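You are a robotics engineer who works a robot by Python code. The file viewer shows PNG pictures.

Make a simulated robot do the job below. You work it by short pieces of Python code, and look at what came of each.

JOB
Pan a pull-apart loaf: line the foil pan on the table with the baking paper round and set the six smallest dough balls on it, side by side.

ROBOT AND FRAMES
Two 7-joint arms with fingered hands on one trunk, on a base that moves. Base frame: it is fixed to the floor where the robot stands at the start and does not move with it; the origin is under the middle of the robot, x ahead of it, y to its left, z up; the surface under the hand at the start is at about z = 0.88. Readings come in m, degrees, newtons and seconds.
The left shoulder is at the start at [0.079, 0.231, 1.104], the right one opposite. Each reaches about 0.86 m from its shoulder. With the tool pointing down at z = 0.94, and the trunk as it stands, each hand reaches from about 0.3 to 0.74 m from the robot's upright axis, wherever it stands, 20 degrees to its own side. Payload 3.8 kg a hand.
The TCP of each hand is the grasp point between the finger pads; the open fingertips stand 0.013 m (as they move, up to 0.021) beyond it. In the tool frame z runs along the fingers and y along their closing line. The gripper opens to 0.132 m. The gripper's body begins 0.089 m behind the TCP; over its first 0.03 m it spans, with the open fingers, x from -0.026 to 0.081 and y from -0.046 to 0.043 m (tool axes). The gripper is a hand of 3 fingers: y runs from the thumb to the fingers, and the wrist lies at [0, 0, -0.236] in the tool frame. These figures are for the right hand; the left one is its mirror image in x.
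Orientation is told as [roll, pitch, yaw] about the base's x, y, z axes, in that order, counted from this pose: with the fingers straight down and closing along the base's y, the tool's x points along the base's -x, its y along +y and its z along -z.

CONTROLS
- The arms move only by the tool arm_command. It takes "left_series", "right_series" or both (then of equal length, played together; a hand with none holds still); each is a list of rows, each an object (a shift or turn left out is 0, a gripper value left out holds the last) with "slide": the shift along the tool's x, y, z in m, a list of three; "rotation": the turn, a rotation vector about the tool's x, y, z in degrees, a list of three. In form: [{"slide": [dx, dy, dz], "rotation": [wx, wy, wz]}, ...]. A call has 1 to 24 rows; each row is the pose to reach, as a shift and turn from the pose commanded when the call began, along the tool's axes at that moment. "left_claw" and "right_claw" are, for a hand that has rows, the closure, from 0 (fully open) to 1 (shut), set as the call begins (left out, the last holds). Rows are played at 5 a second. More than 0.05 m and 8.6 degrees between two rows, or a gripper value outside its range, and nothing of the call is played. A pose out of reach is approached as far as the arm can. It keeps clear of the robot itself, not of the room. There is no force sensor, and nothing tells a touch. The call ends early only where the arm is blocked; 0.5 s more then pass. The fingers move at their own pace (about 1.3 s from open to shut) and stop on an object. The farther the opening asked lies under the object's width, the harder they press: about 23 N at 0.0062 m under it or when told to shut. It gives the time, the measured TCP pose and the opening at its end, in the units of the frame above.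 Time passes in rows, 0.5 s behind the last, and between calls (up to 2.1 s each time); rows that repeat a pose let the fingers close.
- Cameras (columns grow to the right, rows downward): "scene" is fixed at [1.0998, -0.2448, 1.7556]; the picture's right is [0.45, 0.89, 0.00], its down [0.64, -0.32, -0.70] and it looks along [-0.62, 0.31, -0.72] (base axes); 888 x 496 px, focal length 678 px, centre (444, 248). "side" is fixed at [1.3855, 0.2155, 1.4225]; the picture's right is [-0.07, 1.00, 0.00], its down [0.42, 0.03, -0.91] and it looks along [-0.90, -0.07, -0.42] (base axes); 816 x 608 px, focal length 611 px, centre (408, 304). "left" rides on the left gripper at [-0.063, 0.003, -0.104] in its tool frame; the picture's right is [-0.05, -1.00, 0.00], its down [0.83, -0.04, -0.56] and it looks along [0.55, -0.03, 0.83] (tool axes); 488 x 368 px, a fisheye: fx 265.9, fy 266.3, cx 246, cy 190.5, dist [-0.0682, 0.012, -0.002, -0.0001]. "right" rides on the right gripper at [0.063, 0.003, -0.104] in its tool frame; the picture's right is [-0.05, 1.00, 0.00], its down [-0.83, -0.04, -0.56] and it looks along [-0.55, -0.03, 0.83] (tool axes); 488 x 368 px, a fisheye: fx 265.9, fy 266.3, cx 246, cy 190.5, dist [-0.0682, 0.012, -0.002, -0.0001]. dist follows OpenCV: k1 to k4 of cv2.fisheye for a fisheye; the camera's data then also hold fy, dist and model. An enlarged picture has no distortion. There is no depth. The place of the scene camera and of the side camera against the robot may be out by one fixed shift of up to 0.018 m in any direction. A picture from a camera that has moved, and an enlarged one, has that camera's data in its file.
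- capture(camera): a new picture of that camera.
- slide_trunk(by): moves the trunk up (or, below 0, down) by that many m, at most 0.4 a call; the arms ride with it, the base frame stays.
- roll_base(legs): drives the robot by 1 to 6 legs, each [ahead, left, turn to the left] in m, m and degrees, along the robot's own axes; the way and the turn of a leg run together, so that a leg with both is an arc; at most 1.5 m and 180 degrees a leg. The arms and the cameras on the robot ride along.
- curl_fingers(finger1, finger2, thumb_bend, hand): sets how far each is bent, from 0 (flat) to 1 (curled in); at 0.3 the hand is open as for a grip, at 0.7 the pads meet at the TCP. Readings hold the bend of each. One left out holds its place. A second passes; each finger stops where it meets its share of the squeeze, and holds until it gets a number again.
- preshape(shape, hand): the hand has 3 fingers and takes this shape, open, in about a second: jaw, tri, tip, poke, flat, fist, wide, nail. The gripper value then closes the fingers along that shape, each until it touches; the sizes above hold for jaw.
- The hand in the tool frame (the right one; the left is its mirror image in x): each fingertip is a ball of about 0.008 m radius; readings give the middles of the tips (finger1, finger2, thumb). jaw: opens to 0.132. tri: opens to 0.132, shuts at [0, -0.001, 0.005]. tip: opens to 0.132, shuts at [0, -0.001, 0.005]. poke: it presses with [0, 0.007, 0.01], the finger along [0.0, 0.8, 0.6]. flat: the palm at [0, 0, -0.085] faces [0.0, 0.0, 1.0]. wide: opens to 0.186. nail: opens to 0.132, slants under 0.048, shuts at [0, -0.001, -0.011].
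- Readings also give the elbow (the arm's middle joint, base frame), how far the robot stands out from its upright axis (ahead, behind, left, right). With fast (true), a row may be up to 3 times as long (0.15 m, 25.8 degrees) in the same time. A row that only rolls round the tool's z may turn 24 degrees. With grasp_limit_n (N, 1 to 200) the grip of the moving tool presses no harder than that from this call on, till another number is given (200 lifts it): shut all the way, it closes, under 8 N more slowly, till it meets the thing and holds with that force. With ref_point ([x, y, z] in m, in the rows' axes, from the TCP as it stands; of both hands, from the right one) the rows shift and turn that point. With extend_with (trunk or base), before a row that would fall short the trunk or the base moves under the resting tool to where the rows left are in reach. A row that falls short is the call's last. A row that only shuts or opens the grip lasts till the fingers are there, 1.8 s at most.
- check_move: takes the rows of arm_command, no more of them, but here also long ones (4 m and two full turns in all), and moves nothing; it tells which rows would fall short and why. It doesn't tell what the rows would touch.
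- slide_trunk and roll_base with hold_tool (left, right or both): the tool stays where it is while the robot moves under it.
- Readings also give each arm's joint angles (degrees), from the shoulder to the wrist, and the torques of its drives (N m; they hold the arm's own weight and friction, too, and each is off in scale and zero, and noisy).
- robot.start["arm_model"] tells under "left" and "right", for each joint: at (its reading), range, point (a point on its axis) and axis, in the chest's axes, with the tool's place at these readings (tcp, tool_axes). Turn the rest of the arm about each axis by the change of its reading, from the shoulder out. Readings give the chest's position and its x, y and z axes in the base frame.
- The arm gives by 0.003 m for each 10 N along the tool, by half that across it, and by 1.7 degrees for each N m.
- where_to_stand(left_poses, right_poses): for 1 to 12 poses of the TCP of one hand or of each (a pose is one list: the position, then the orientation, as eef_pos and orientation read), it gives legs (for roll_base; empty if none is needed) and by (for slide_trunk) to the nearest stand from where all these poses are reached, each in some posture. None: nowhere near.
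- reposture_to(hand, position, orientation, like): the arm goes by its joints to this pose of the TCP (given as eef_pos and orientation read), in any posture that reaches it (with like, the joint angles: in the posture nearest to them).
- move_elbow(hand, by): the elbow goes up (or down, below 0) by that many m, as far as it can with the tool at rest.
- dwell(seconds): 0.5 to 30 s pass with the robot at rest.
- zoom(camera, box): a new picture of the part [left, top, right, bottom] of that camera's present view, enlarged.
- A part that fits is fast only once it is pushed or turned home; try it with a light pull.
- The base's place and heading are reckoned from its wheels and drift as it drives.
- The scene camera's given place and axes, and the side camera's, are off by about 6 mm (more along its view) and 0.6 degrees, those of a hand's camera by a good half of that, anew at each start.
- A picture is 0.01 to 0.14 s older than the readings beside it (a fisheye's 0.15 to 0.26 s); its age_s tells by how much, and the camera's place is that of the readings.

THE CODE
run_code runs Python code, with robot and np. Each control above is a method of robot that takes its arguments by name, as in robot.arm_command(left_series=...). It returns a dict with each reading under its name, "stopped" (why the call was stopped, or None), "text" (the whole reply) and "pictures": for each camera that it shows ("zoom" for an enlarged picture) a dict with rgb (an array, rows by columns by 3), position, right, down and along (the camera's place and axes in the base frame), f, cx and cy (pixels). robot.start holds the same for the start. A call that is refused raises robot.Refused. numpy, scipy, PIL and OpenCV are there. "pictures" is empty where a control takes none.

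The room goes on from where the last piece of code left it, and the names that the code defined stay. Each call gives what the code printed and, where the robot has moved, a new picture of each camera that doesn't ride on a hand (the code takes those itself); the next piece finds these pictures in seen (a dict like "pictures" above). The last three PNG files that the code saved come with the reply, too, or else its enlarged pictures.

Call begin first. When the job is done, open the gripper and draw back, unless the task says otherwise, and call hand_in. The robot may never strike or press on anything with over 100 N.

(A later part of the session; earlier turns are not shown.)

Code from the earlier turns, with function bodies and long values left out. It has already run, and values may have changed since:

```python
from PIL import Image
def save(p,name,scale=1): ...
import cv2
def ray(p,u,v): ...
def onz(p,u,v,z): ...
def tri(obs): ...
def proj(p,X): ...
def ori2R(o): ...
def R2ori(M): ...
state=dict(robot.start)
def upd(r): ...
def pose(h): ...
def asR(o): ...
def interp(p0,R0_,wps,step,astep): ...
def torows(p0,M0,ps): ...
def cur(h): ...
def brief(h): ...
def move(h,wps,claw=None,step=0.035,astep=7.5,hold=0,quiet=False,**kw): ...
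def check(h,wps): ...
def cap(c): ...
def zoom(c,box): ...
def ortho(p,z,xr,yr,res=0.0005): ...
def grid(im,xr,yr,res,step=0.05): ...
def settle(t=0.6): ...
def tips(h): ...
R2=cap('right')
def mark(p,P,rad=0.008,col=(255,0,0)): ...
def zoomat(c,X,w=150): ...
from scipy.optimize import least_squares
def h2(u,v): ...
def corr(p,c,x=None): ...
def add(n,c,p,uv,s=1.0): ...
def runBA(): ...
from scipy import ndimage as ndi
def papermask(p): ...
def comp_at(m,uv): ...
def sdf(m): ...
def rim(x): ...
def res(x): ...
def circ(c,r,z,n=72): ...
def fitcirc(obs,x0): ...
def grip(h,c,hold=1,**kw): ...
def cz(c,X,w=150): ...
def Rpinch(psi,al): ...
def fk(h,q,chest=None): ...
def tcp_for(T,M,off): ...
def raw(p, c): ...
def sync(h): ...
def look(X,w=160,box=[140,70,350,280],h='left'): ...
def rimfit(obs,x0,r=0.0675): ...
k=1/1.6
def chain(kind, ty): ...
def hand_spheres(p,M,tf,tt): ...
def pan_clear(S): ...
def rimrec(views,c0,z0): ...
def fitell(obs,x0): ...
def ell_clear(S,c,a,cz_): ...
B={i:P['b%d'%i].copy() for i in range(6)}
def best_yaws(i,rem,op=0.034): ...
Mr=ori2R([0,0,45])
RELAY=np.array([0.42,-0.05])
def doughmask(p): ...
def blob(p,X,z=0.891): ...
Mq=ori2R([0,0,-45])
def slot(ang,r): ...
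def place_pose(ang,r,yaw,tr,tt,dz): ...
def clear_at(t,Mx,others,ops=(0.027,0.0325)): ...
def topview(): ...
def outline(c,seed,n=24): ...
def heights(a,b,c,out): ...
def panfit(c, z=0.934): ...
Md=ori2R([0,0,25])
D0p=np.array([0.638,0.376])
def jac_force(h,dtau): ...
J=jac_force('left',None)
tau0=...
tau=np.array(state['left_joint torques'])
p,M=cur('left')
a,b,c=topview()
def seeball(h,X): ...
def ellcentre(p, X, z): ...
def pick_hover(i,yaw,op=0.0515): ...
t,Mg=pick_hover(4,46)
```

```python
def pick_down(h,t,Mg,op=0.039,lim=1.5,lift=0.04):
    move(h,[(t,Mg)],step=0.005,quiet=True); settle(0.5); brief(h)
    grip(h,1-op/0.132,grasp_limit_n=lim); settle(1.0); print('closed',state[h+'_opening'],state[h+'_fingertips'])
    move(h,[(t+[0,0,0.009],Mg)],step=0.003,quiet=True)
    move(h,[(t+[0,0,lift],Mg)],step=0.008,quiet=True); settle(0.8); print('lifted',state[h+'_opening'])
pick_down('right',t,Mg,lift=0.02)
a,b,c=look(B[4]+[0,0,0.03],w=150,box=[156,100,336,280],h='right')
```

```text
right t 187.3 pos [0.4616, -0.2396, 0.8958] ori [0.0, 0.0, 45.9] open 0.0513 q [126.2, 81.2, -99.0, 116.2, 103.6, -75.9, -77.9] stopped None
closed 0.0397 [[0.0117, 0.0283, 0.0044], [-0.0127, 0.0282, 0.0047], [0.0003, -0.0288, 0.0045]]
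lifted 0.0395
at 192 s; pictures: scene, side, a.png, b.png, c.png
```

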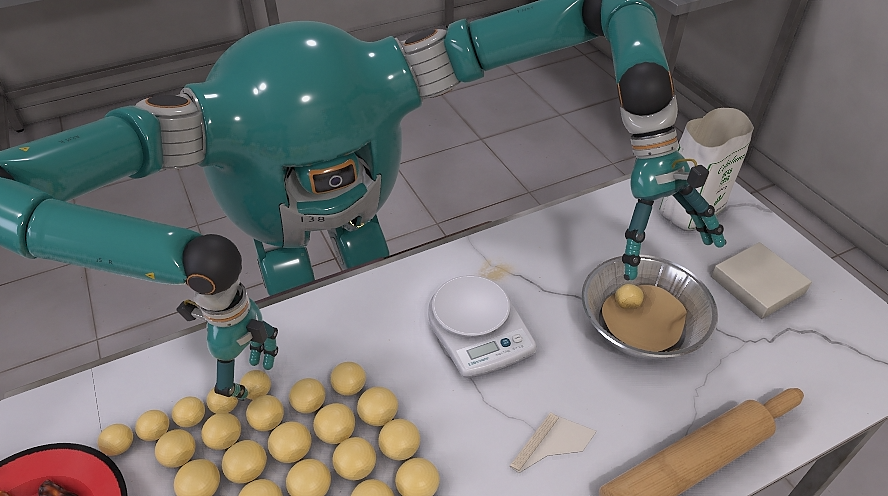

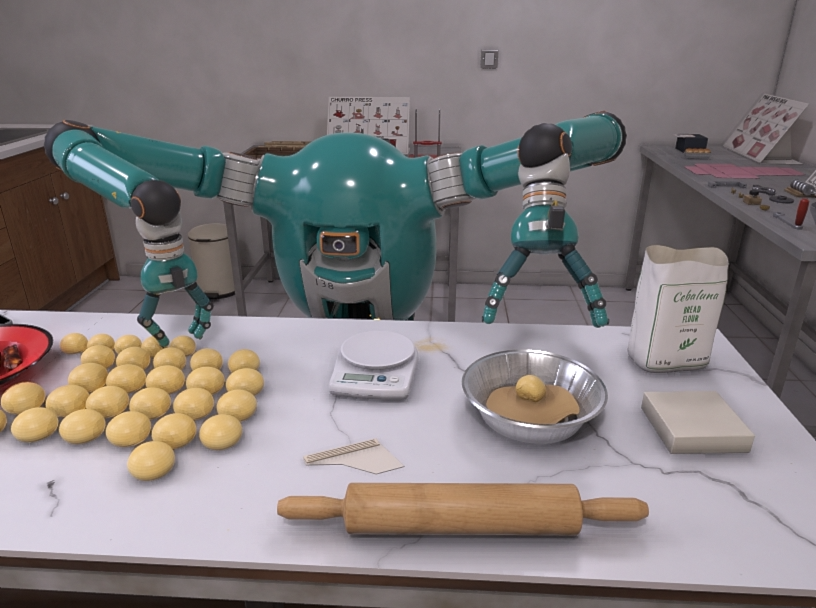

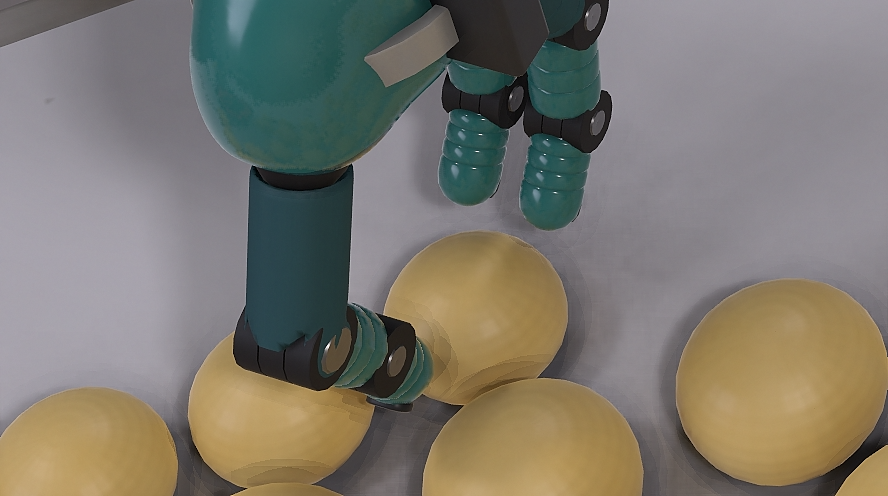

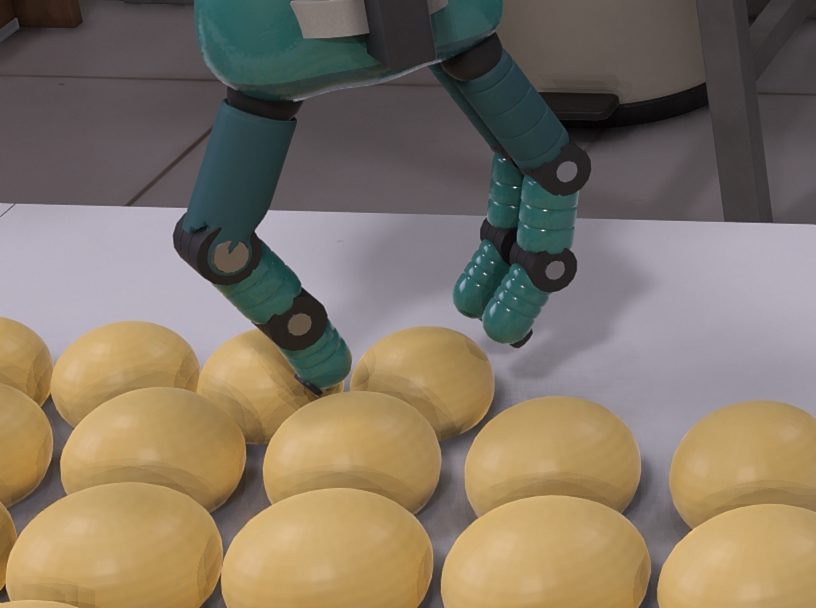

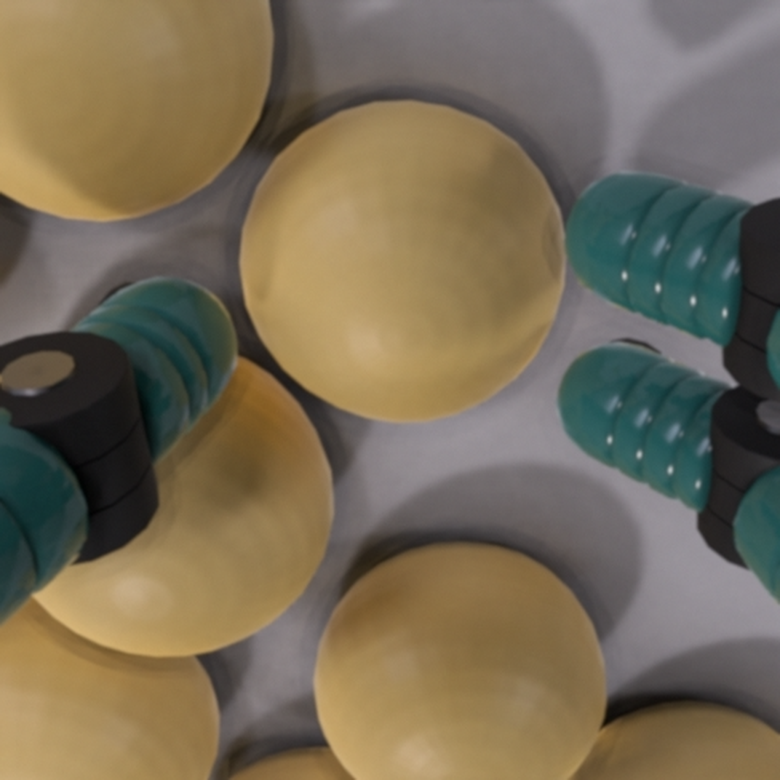

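```python
grip('right',1-0.0515/0.132,grasp_limit_n=200); settle(0.6); sync('right')
e=ellcentre(seeball('right',B[4]),B[4],0.889); print(e)
t=np.r_[e[0]-[0.0008,0],0.8945]
pick_down('right',t,Mg,op=0.0345,lim=2,lift=0.02)
a,b,c=look(B[4]+[0,0,0.03],w=150,box=[156,100,336,280],h='right')
```

```text
(array([ 0.4601, -0.2374]), 60, 0.2)
right t 194.9 pos [0.4584, -0.2367, 0.8954] ori [0.0, 0.0, 46.3] open 0.0513 q [125.5, 81.1, -98.0, 116.7, 103.3, -76.2, -77.6] stopped None
closed 0.0368 [[0.0118, 0.0268, 0.005], [-0.0119, 0.0256, 0.0042], [-0.0002, -0.0249, 0.0035]]
lifted 0.0341
at 200 s; pictures: scene, side, a.png, b.png, c.png
```

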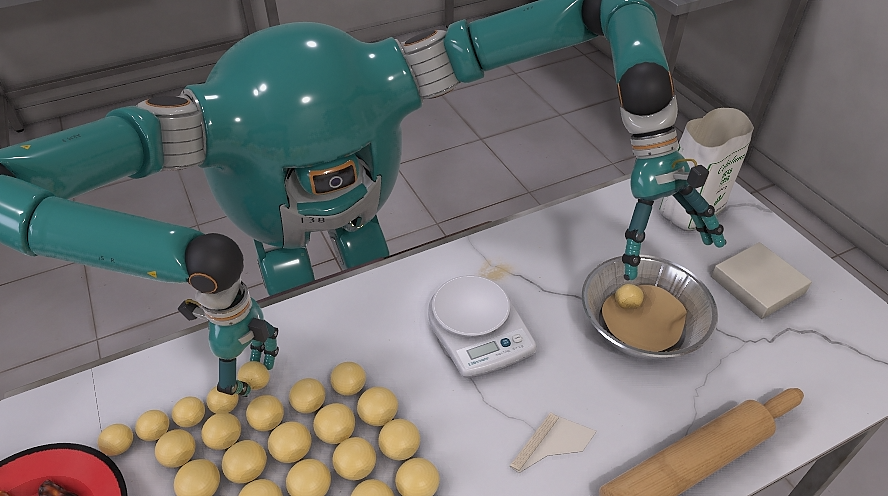

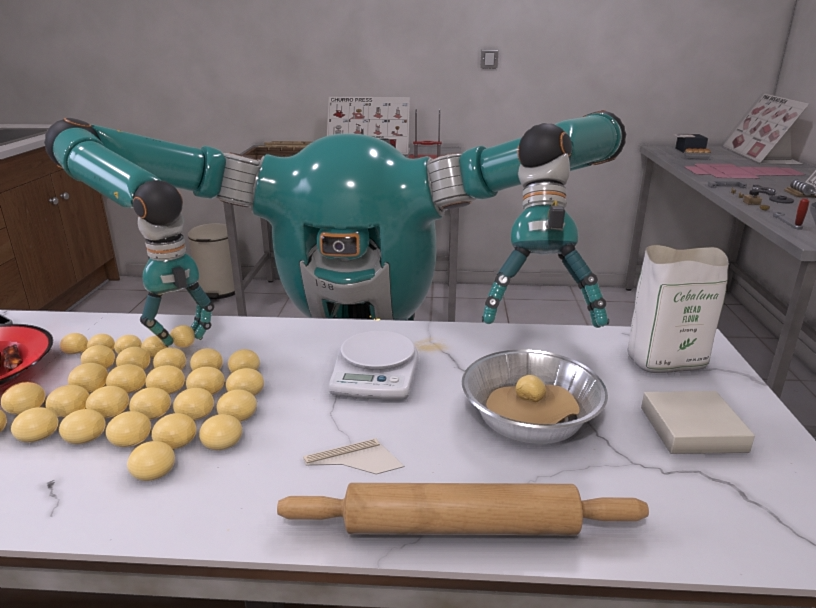

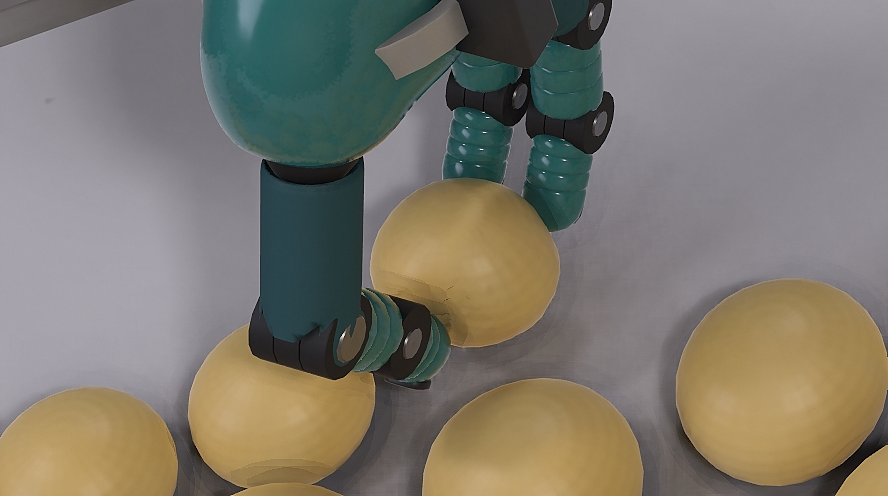

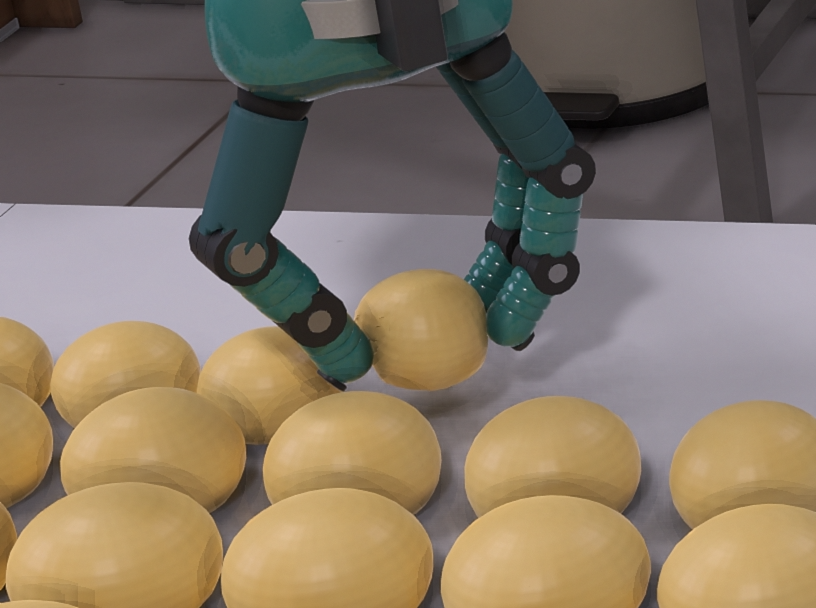

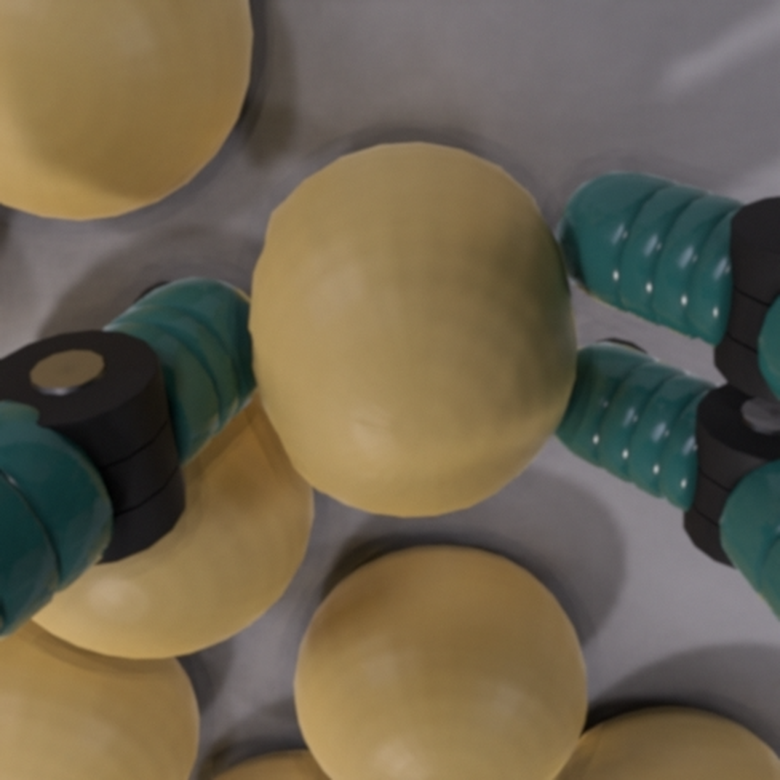

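```python
X,e=tri([(a,465,262),(b,422,329),(c,413*k,329*k)]); p,M=pose('right'); print(X,e,M.T@(X-p))
def to_relay(zset=0.8955):
    p,M=cur('right')
    move('right',[(np.r_[p[:2],0.945],M)],step=0.008,quiet=True)
    move('right',[(np.r_[RELAY,0.945],Mr)],step=0.014,astep=4,quiet=True); settle(0.5); sync('right'); print('carry',state['right_opening'])
    move('right',[(np.r_[RELAY,0.91],Mr)],step=0.008,quiet=True)
    move('right',[(np.r_[RELAY,zset],Mr)],step=0.004,quiet=True); settle(0.5); brief('right')
    grip('right',0.55,grasp_limit_n=200); settle(0.5)
    move('right',[(np.r_[RELAY,0.96],Mr)],step=0.012,quiet=True); settle()
    cr=corr(zoom('right',[156,40,336,220]),'right'); br=blob(cr,np.r_[RELAY,0.891]); print('right sees',br)
    move('right',[([0.43,-0.27,1.0],[0,0,45])],quiet=True)
    return cr,br
def left_hover(br):
    move('left',[([0.46,0.15,1.02],[0,0,-25]),(np.r_[br[0],0.96],Mq)],claw=0.55,grasp_limit_n=200,quiet=True); settle(); sync('left')
    cl=corr(zoom('left',[156,40,336,220]),'left'); bl=blob(cl,np.r_[br[0],0.891]); print('left sees',bl)
    return cl,bl
cr,br=to_relay(); cl,bl=left_hover(br)
Image.fromarray(np.hstack([cr['rgb'],cl['rgb']]).astype(np.uint8)).save('a.png')
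sa=cz('scene',np.r_[br[0],0.891],150); sb=cz('side',np.r_[br[0],0.891],150)
def cen(p,X):
    m=comp_at(cv2.morphologyEx(doughmask(p),cv2.MORPH_OPEN,np.ones((3,3),np.uint8)),proj(p,X)[0]); v,u=ndi.center_of_mass(m); return (p,u,v)
X0=np.r_[br[0],0.891]; print(tri([cen(sb,X0),cen(cr,X0),cen(cl,X0)])); save(sb,'b.png')
```

```text
[ 0.4559 -0.2366  0.9085] [0.0006, 0.0006, 0.0003] [0.0022 0.0019 0.0065]
carry 0.0337
right t 207.5 pos [0.4194, -0.0512, 0.8959] ori [0.0, -0.3, 44.8] open 0.0337 q [132.2, 52.8, -96.1, 115.3, 105.8, -72.0, -49.0] stopped None
right sees (array([ 0.4195, -0.0497]), (47.4, 39.3, 42))
left sees (array([ 0.4179, -0.0487]), (46.5, 42.5, 33))
(array([ 0.4186, -0.0502,  0.8907]), [0.0002, 0.0007, 0.0008])
at 217 s; pictures: scene, side, a.png, b.png
```

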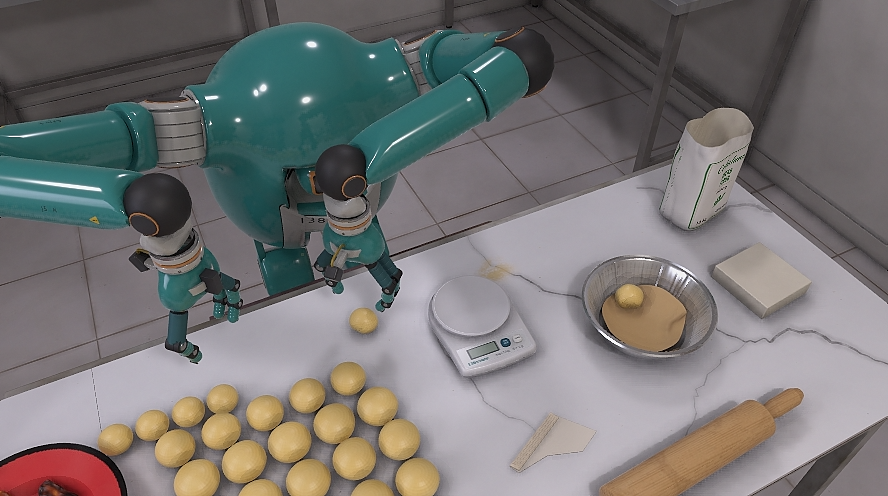

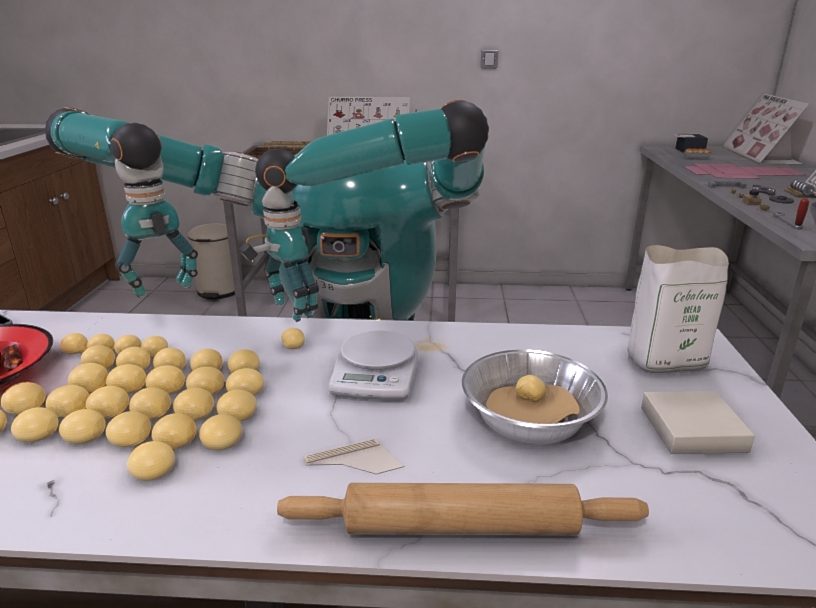

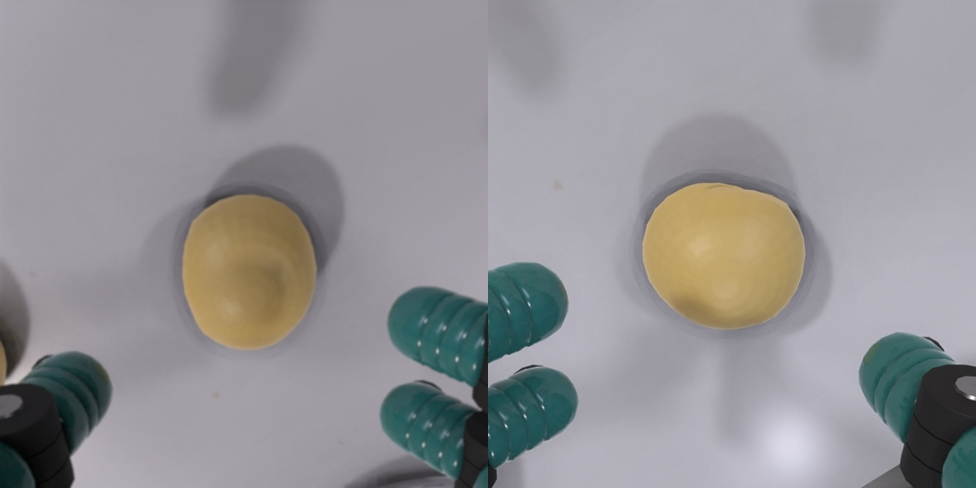

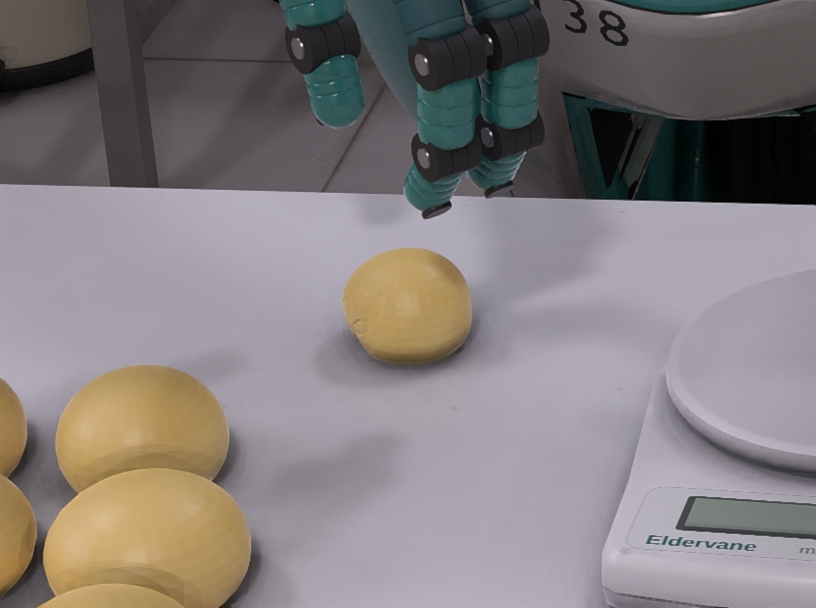

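```python
ZP=0.885
placed=[np.array([0.569,0.3594])]
def left_pick(xy,op=0.0355):
    move('left',[(np.r_[xy,0.915],Mq)],step=0.012,quiet=True); settle(0.5); sync('left')
    t=np.r_[xy,0.896]
    pick_down('left',t,Mq,op=op,lim=2,lift=0.03)
    cl=corr(zoom('left',[156,100,336,280]),'left'); sb=cz('side',np.r_[xy,0.92],150); sa=cz('scene',np.r_[xy,0.92],150)
    return cl,sa,sb
for yaw,tr,tt in [(-47,6,-6),(-47,4,-3),(-47,3,0),(-50,6,0),(-44,3,0),(-44,0,0)]:
    t2,M2=place_pose(296,0.047,yaw,tr,tt,0); print(yaw,tr,tt,np.round(clear_at(t2,M2,placed),4),t2)
cl,sa,sb=left_pick(np.array([0.4186,-0.0497])); save(cl,'a.png'); save(sa,'b.png')
```

```text
-47 6 -6 [0.0051 0.048 ] [0.6356 0.3141 0.9046]
-47 4 -3 [0.0042 0.0479] [0.6354 0.3139 0.9038]
-47 3 0 [0.003  0.0478] [0.6352 0.3137 0.9033]
-50 6 0 [0.0046 0.0461] [0.6351 0.3139 0.9041]
-44 3 0 [0.0021 0.0476] [0.6352 0.3137 0.9033]
-44 0 0 [0.0014 0.0476] [0.6353 0.3135 0.9025]
left t 220.2 pos [0.4173, -0.0513, 0.8965] ori [-0.3, -0.1, -45.0] open 0.059 q [136.7, 35.2, -96.8, 101.3, -68.7, 70.5, -46.5] stopped None
closed 0.0342 [[-0.0124, 0.0264, 0.005], [0.012, 0.0254, 0.0059], [0.0002, -0.0255, 0.0045]]
lifted 0.0337
at 226 s; pictures: scene, side, a.png, b.png
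```

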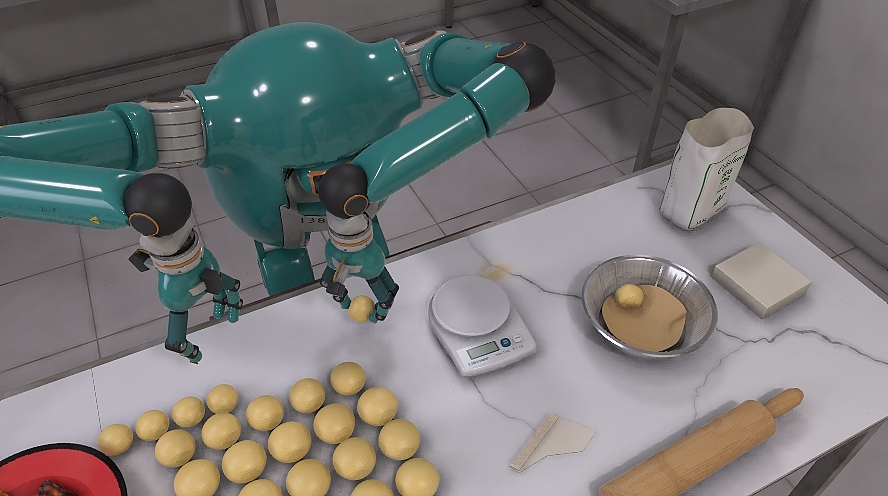

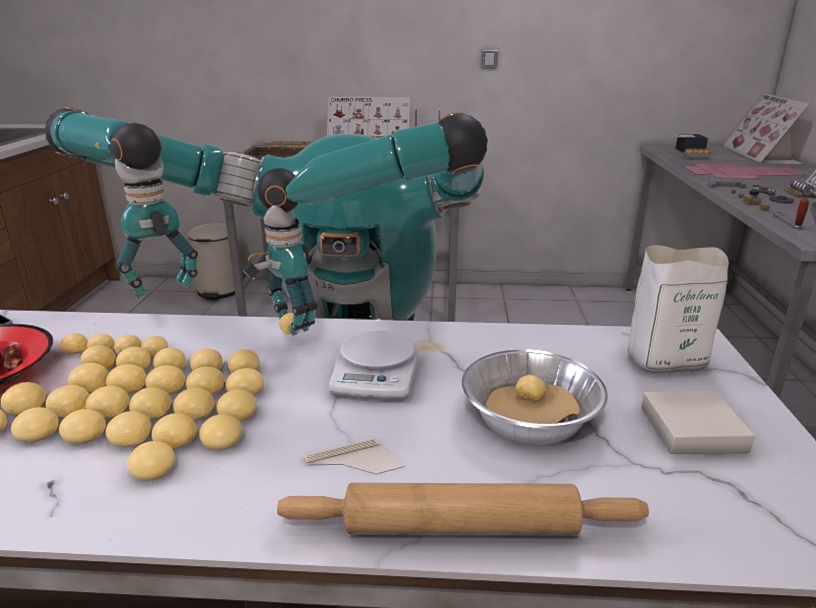

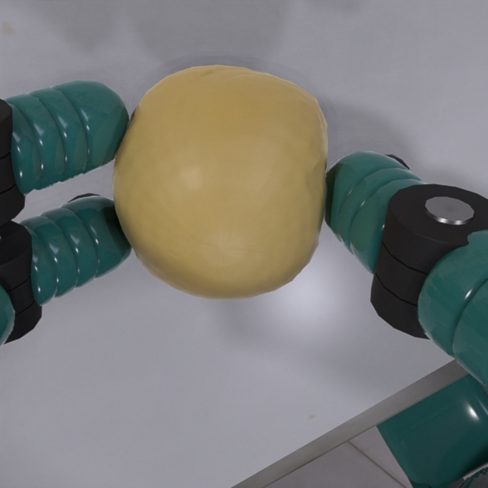

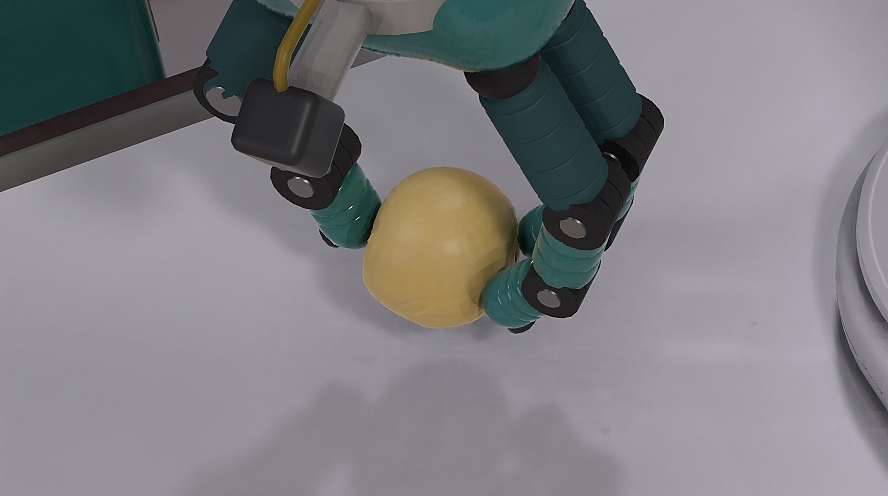

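```python
def carry_to(t,Mx):
    p,M=cur('left')
    move('left',[(np.r_[p[:2],0.99],M)],step=0.012,quiet=True)
    move('left',[(t+[0,0,0.09],Mx)],step=0.018,astep=4,quiet=True); settle(0.5); sync('left')
    move('left',[(t+[0,0,0.04],Mx)],step=0.01,quiet=True); settle(0.5); sync('left'); brief('left')
def set_down(t,Mx,op=0.049):
    move('left',[(t+[0,0,0.012],Mx)],step=0.005,quiet=True); settle(0.5); sync('left')
    move('left',[(t,Mx)],step=0.002,quiet=True); settle(1.0); brief('left')
    grip('left',1-op/0.132); settle(1.0); print(state['left_opening'])
t2,M2=place_pose(296,0.047,-47,4,-3,-0.0005)
carry_to(t2,M2); set_down(t2,M2)
a,b,c=look([0.61,0.35,0.91],w=170,box=[100,0,400,300])
```

```text
left t 235.0 pos [0.6354, 0.3151, 0.9438] ori [-4.3, -3.0, -46.9] open 0.0328 q [120.9, 64.2, -93.0, 58.0, -67.1, 88.5, -118.6] stopped None
left t 239.6 pos [0.635, 0.3152, 0.9021] ori [-3.8, -2.8, -46.9] open 0.0328 q [118.9, 64.7, -95.9, 61.2, -66.7, 82.9, -117.8] stopped None
0.0488
at 242 s; pictures: scene, side, a.png, b.png, c.png
```

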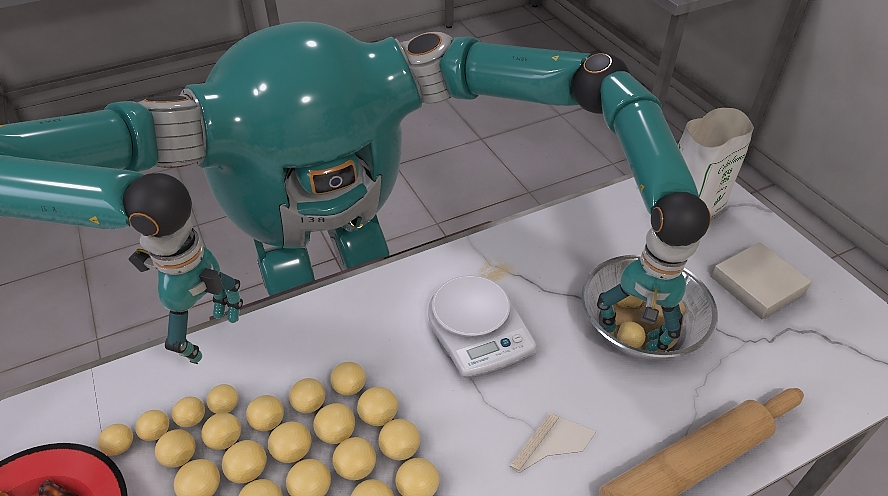

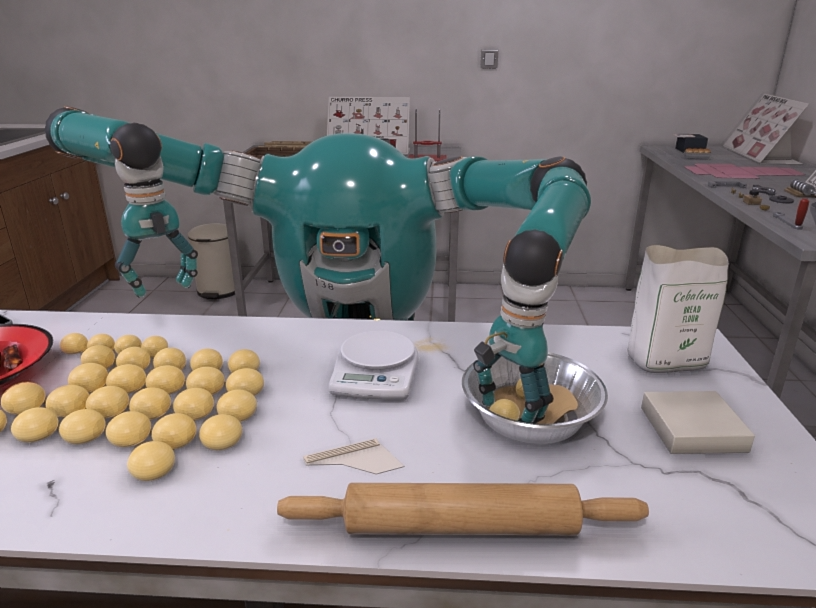

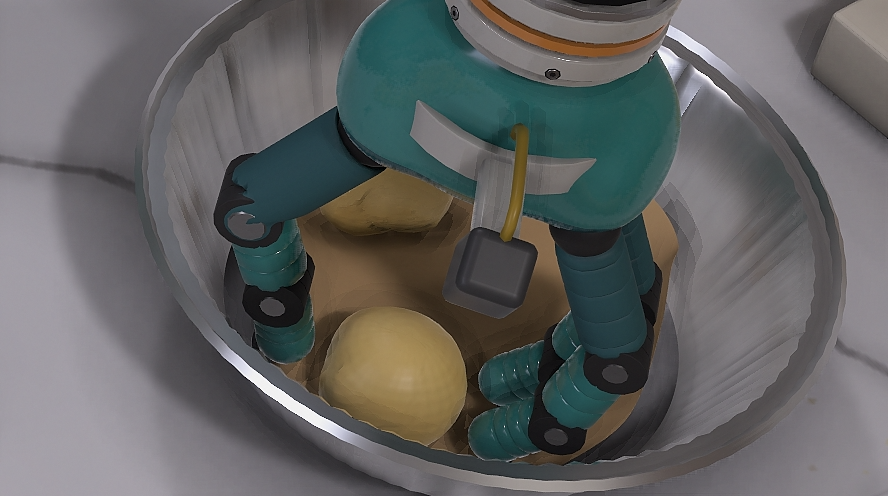

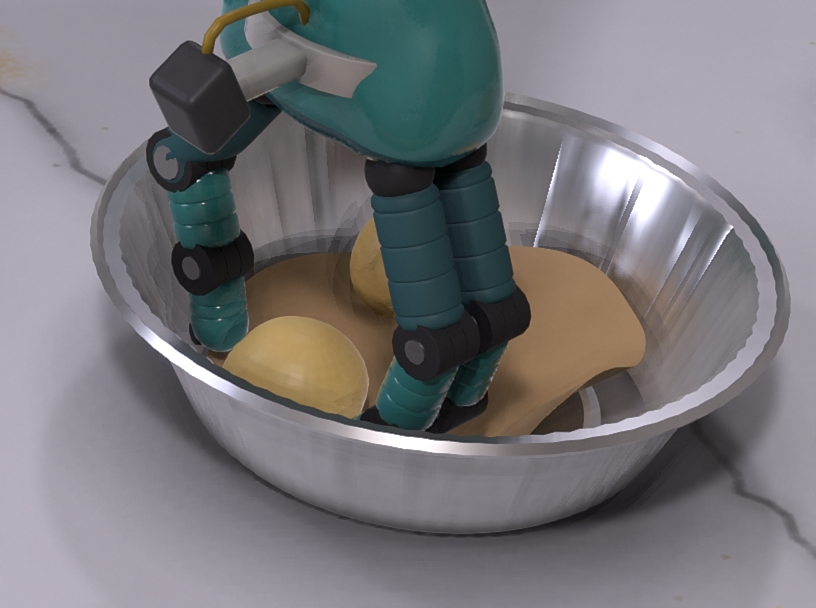

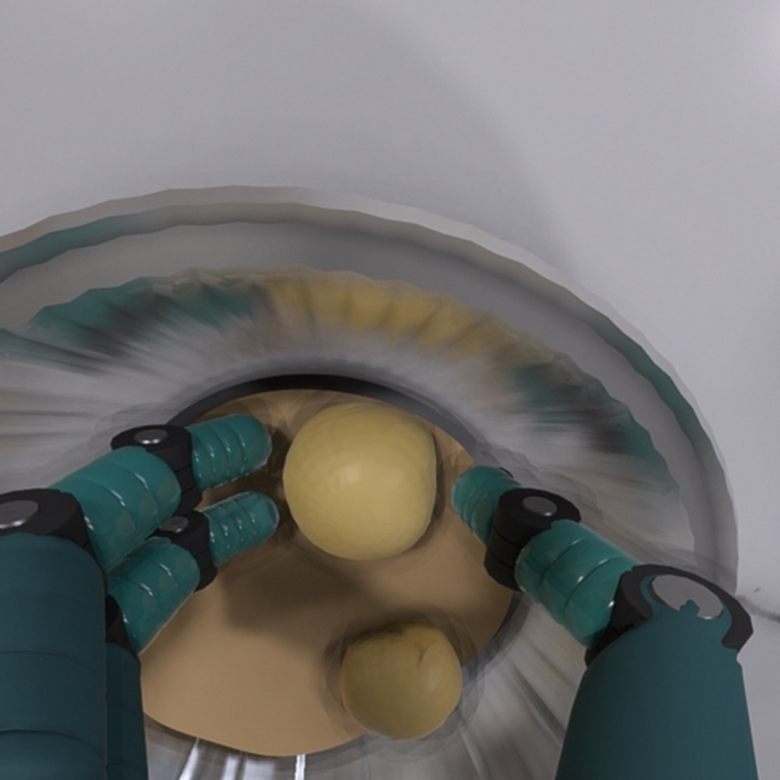

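```python
def lift_off(d=(0,0)):
    p,M=cur('left')
    move('left',[(p+[d[0],d[1],0.02],M)],step=0.005,quiet=True)
    move('left',[(p+[d[0],d[1],0.075],M)],step=0.012,quiet=True)
lift_off()
a,b,c=topview(); print(panfit(c))
print(blob(c,np.r_[slot(296,0.047),0.898],0.898),blob(c,np.r_[placed[0],0.898],0.898))
rem=[0,1,2,3]
for i in rem: print(i,best_yaws(i,rem,0.0335))
xr=(0.38,0.62);yr=(-0.56,-0.24)
Image.fromarray(grid(ortho(corr(R2,'right'),0.90,xr,yr,0.0004),xr,yr,0.0004,0.02)).save('a.png')
```

```text
[0.615  0.3555 0.1036]
(array([0.6354, 0.3148]), (43.4, 44.4, 44)) (array([0.57, 0.36]), (46.7, 37.6, 57))
0 ((24.3, 100), (24.3, 100), (24.0, -98))
1 ((5.7, 66), (5.7, 66), (-11.8, -66))
2 ((-0.3, 98), (-0.3, 98), (-6.8, -56))
3 ((1.4, 118), (-1.5, 38), (-1.3, -46))
at 247 s; pictures: scene, side, b.png, c.png, a.png
```

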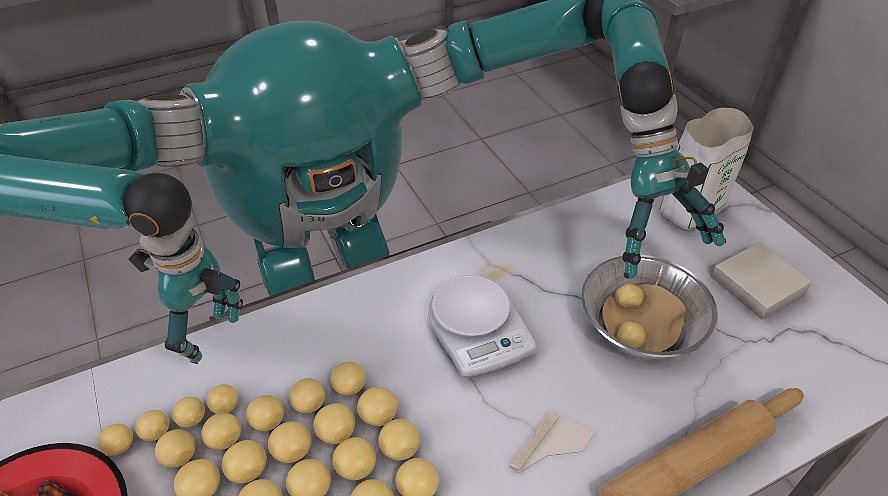

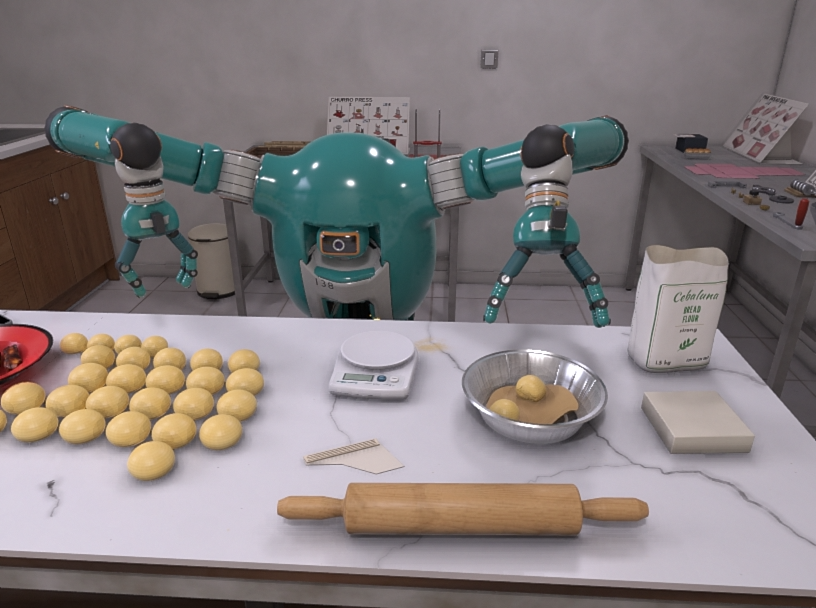

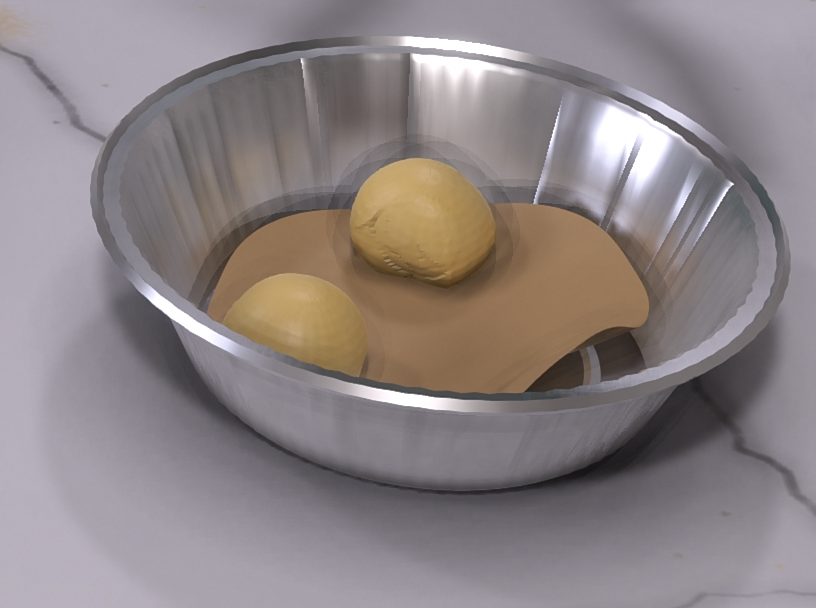

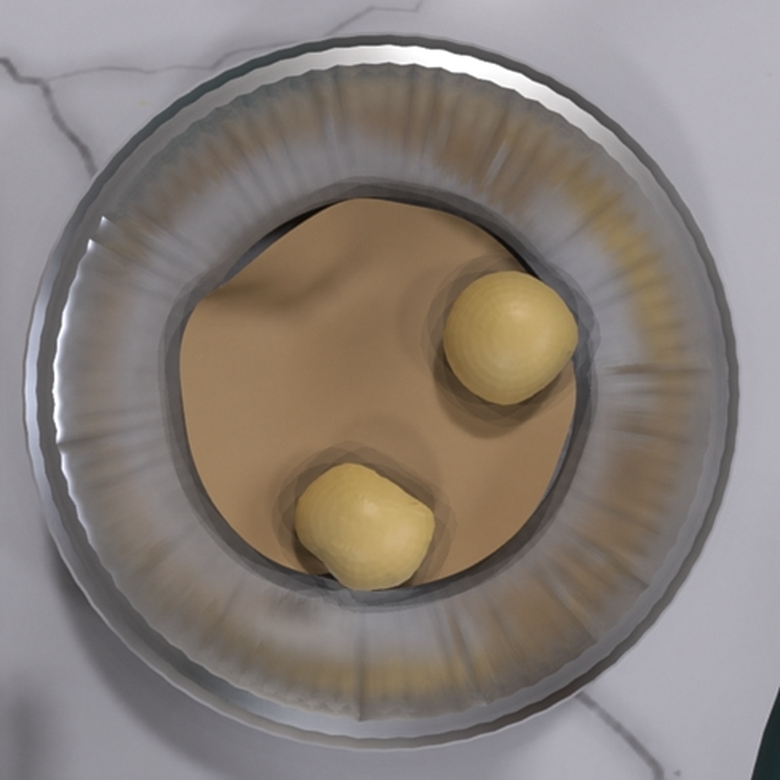

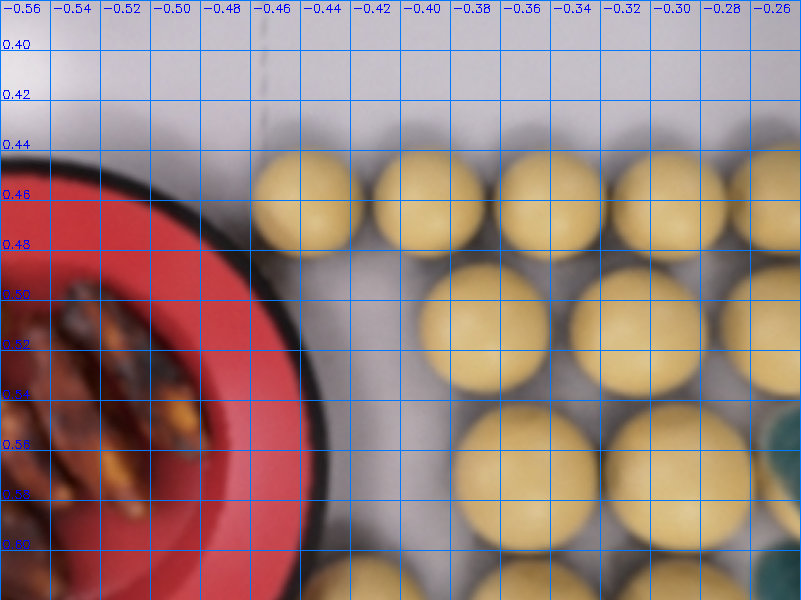

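```python
placed=[np.array([0.5695,0.3597]),np.array([0.635,0.3145])]; PAN=np.array([0.6145,0.3552])
t,Mg=pick_hover(1,66); brief('right')
```

```text
ball 1 [ 0.4606 -0.3874  0.8884] (array([ 0.4619, -0.3857]), 58, 0.34) 0.0506
right t 250.8 pos [0.4604, -0.3872, 0.9327] ori [-0.3, 0.4, 65.7] open 0.0506 q [123.1, 99.2, -95.3, 108.2, 104.9, -84.4, -122.6] stopped None
at 251 s; pictures: scene, side, a.png
```

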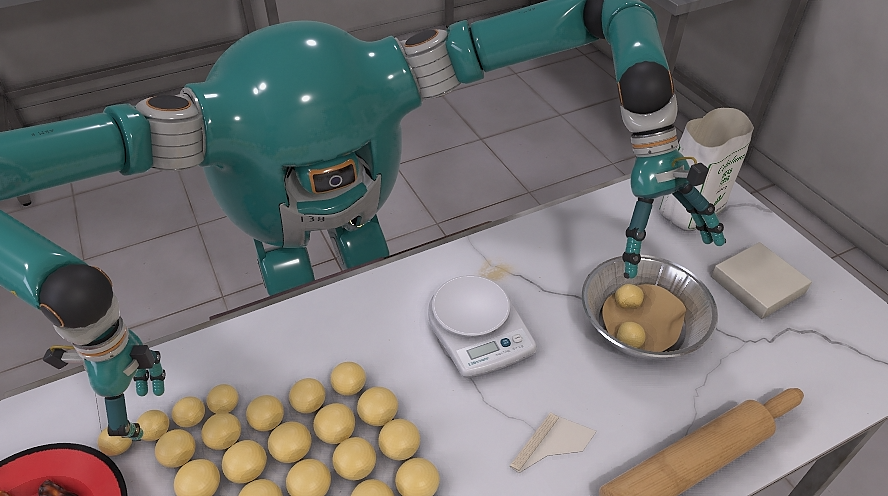

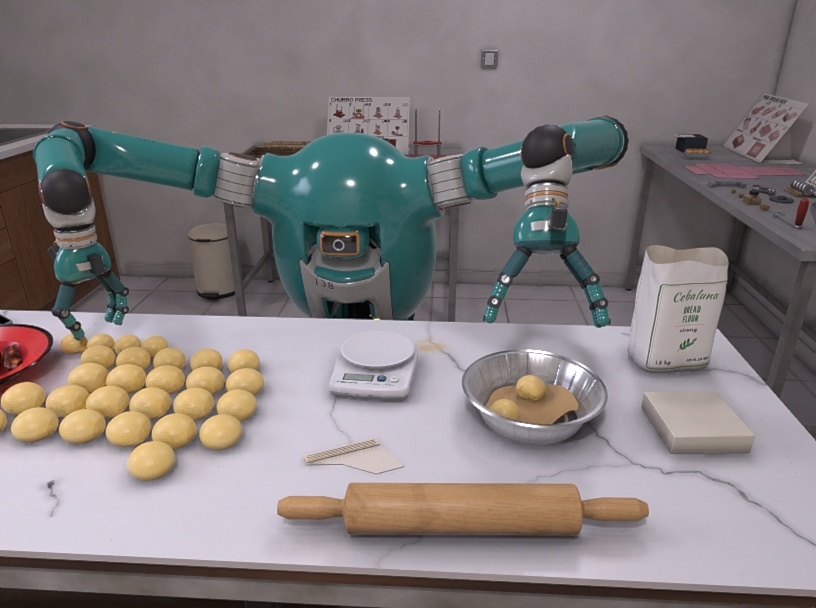

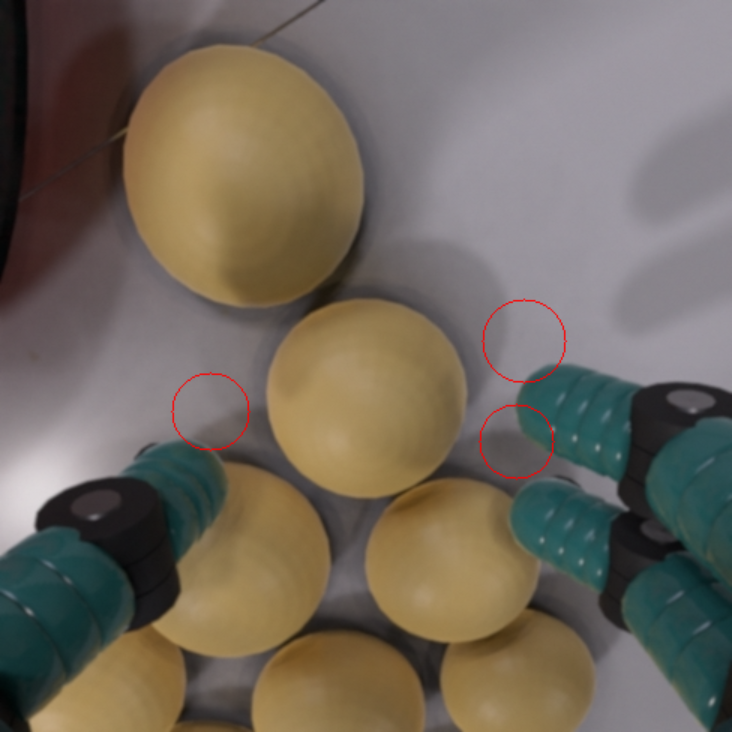

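```python
t[2]=0.8945
pick_down('right',t,Mg,op=0.0345,lim=2,lift=0.03)
a,b,c=look(B[1]+[0,0,0.03],w=150,box=[156,100,336,280],h='right')
```

```text
right t 253.2 pos [0.4622, -0.3867, 0.8948] ori [0.2, 0.1, 66.2] open 0.051 q [118.6, 98.2, -96.5, 108.8, 103.0, -79.0, -122.9] stopped None
closed 0.0378 [[0.0122, 0.026, 0.005], [-0.0117, 0.0257, 0.005], [0.0, -0.027, 0.0039]]
lifted 0.0373
at 258 s; pictures: scene, side, a.png, b.png, c.png
```

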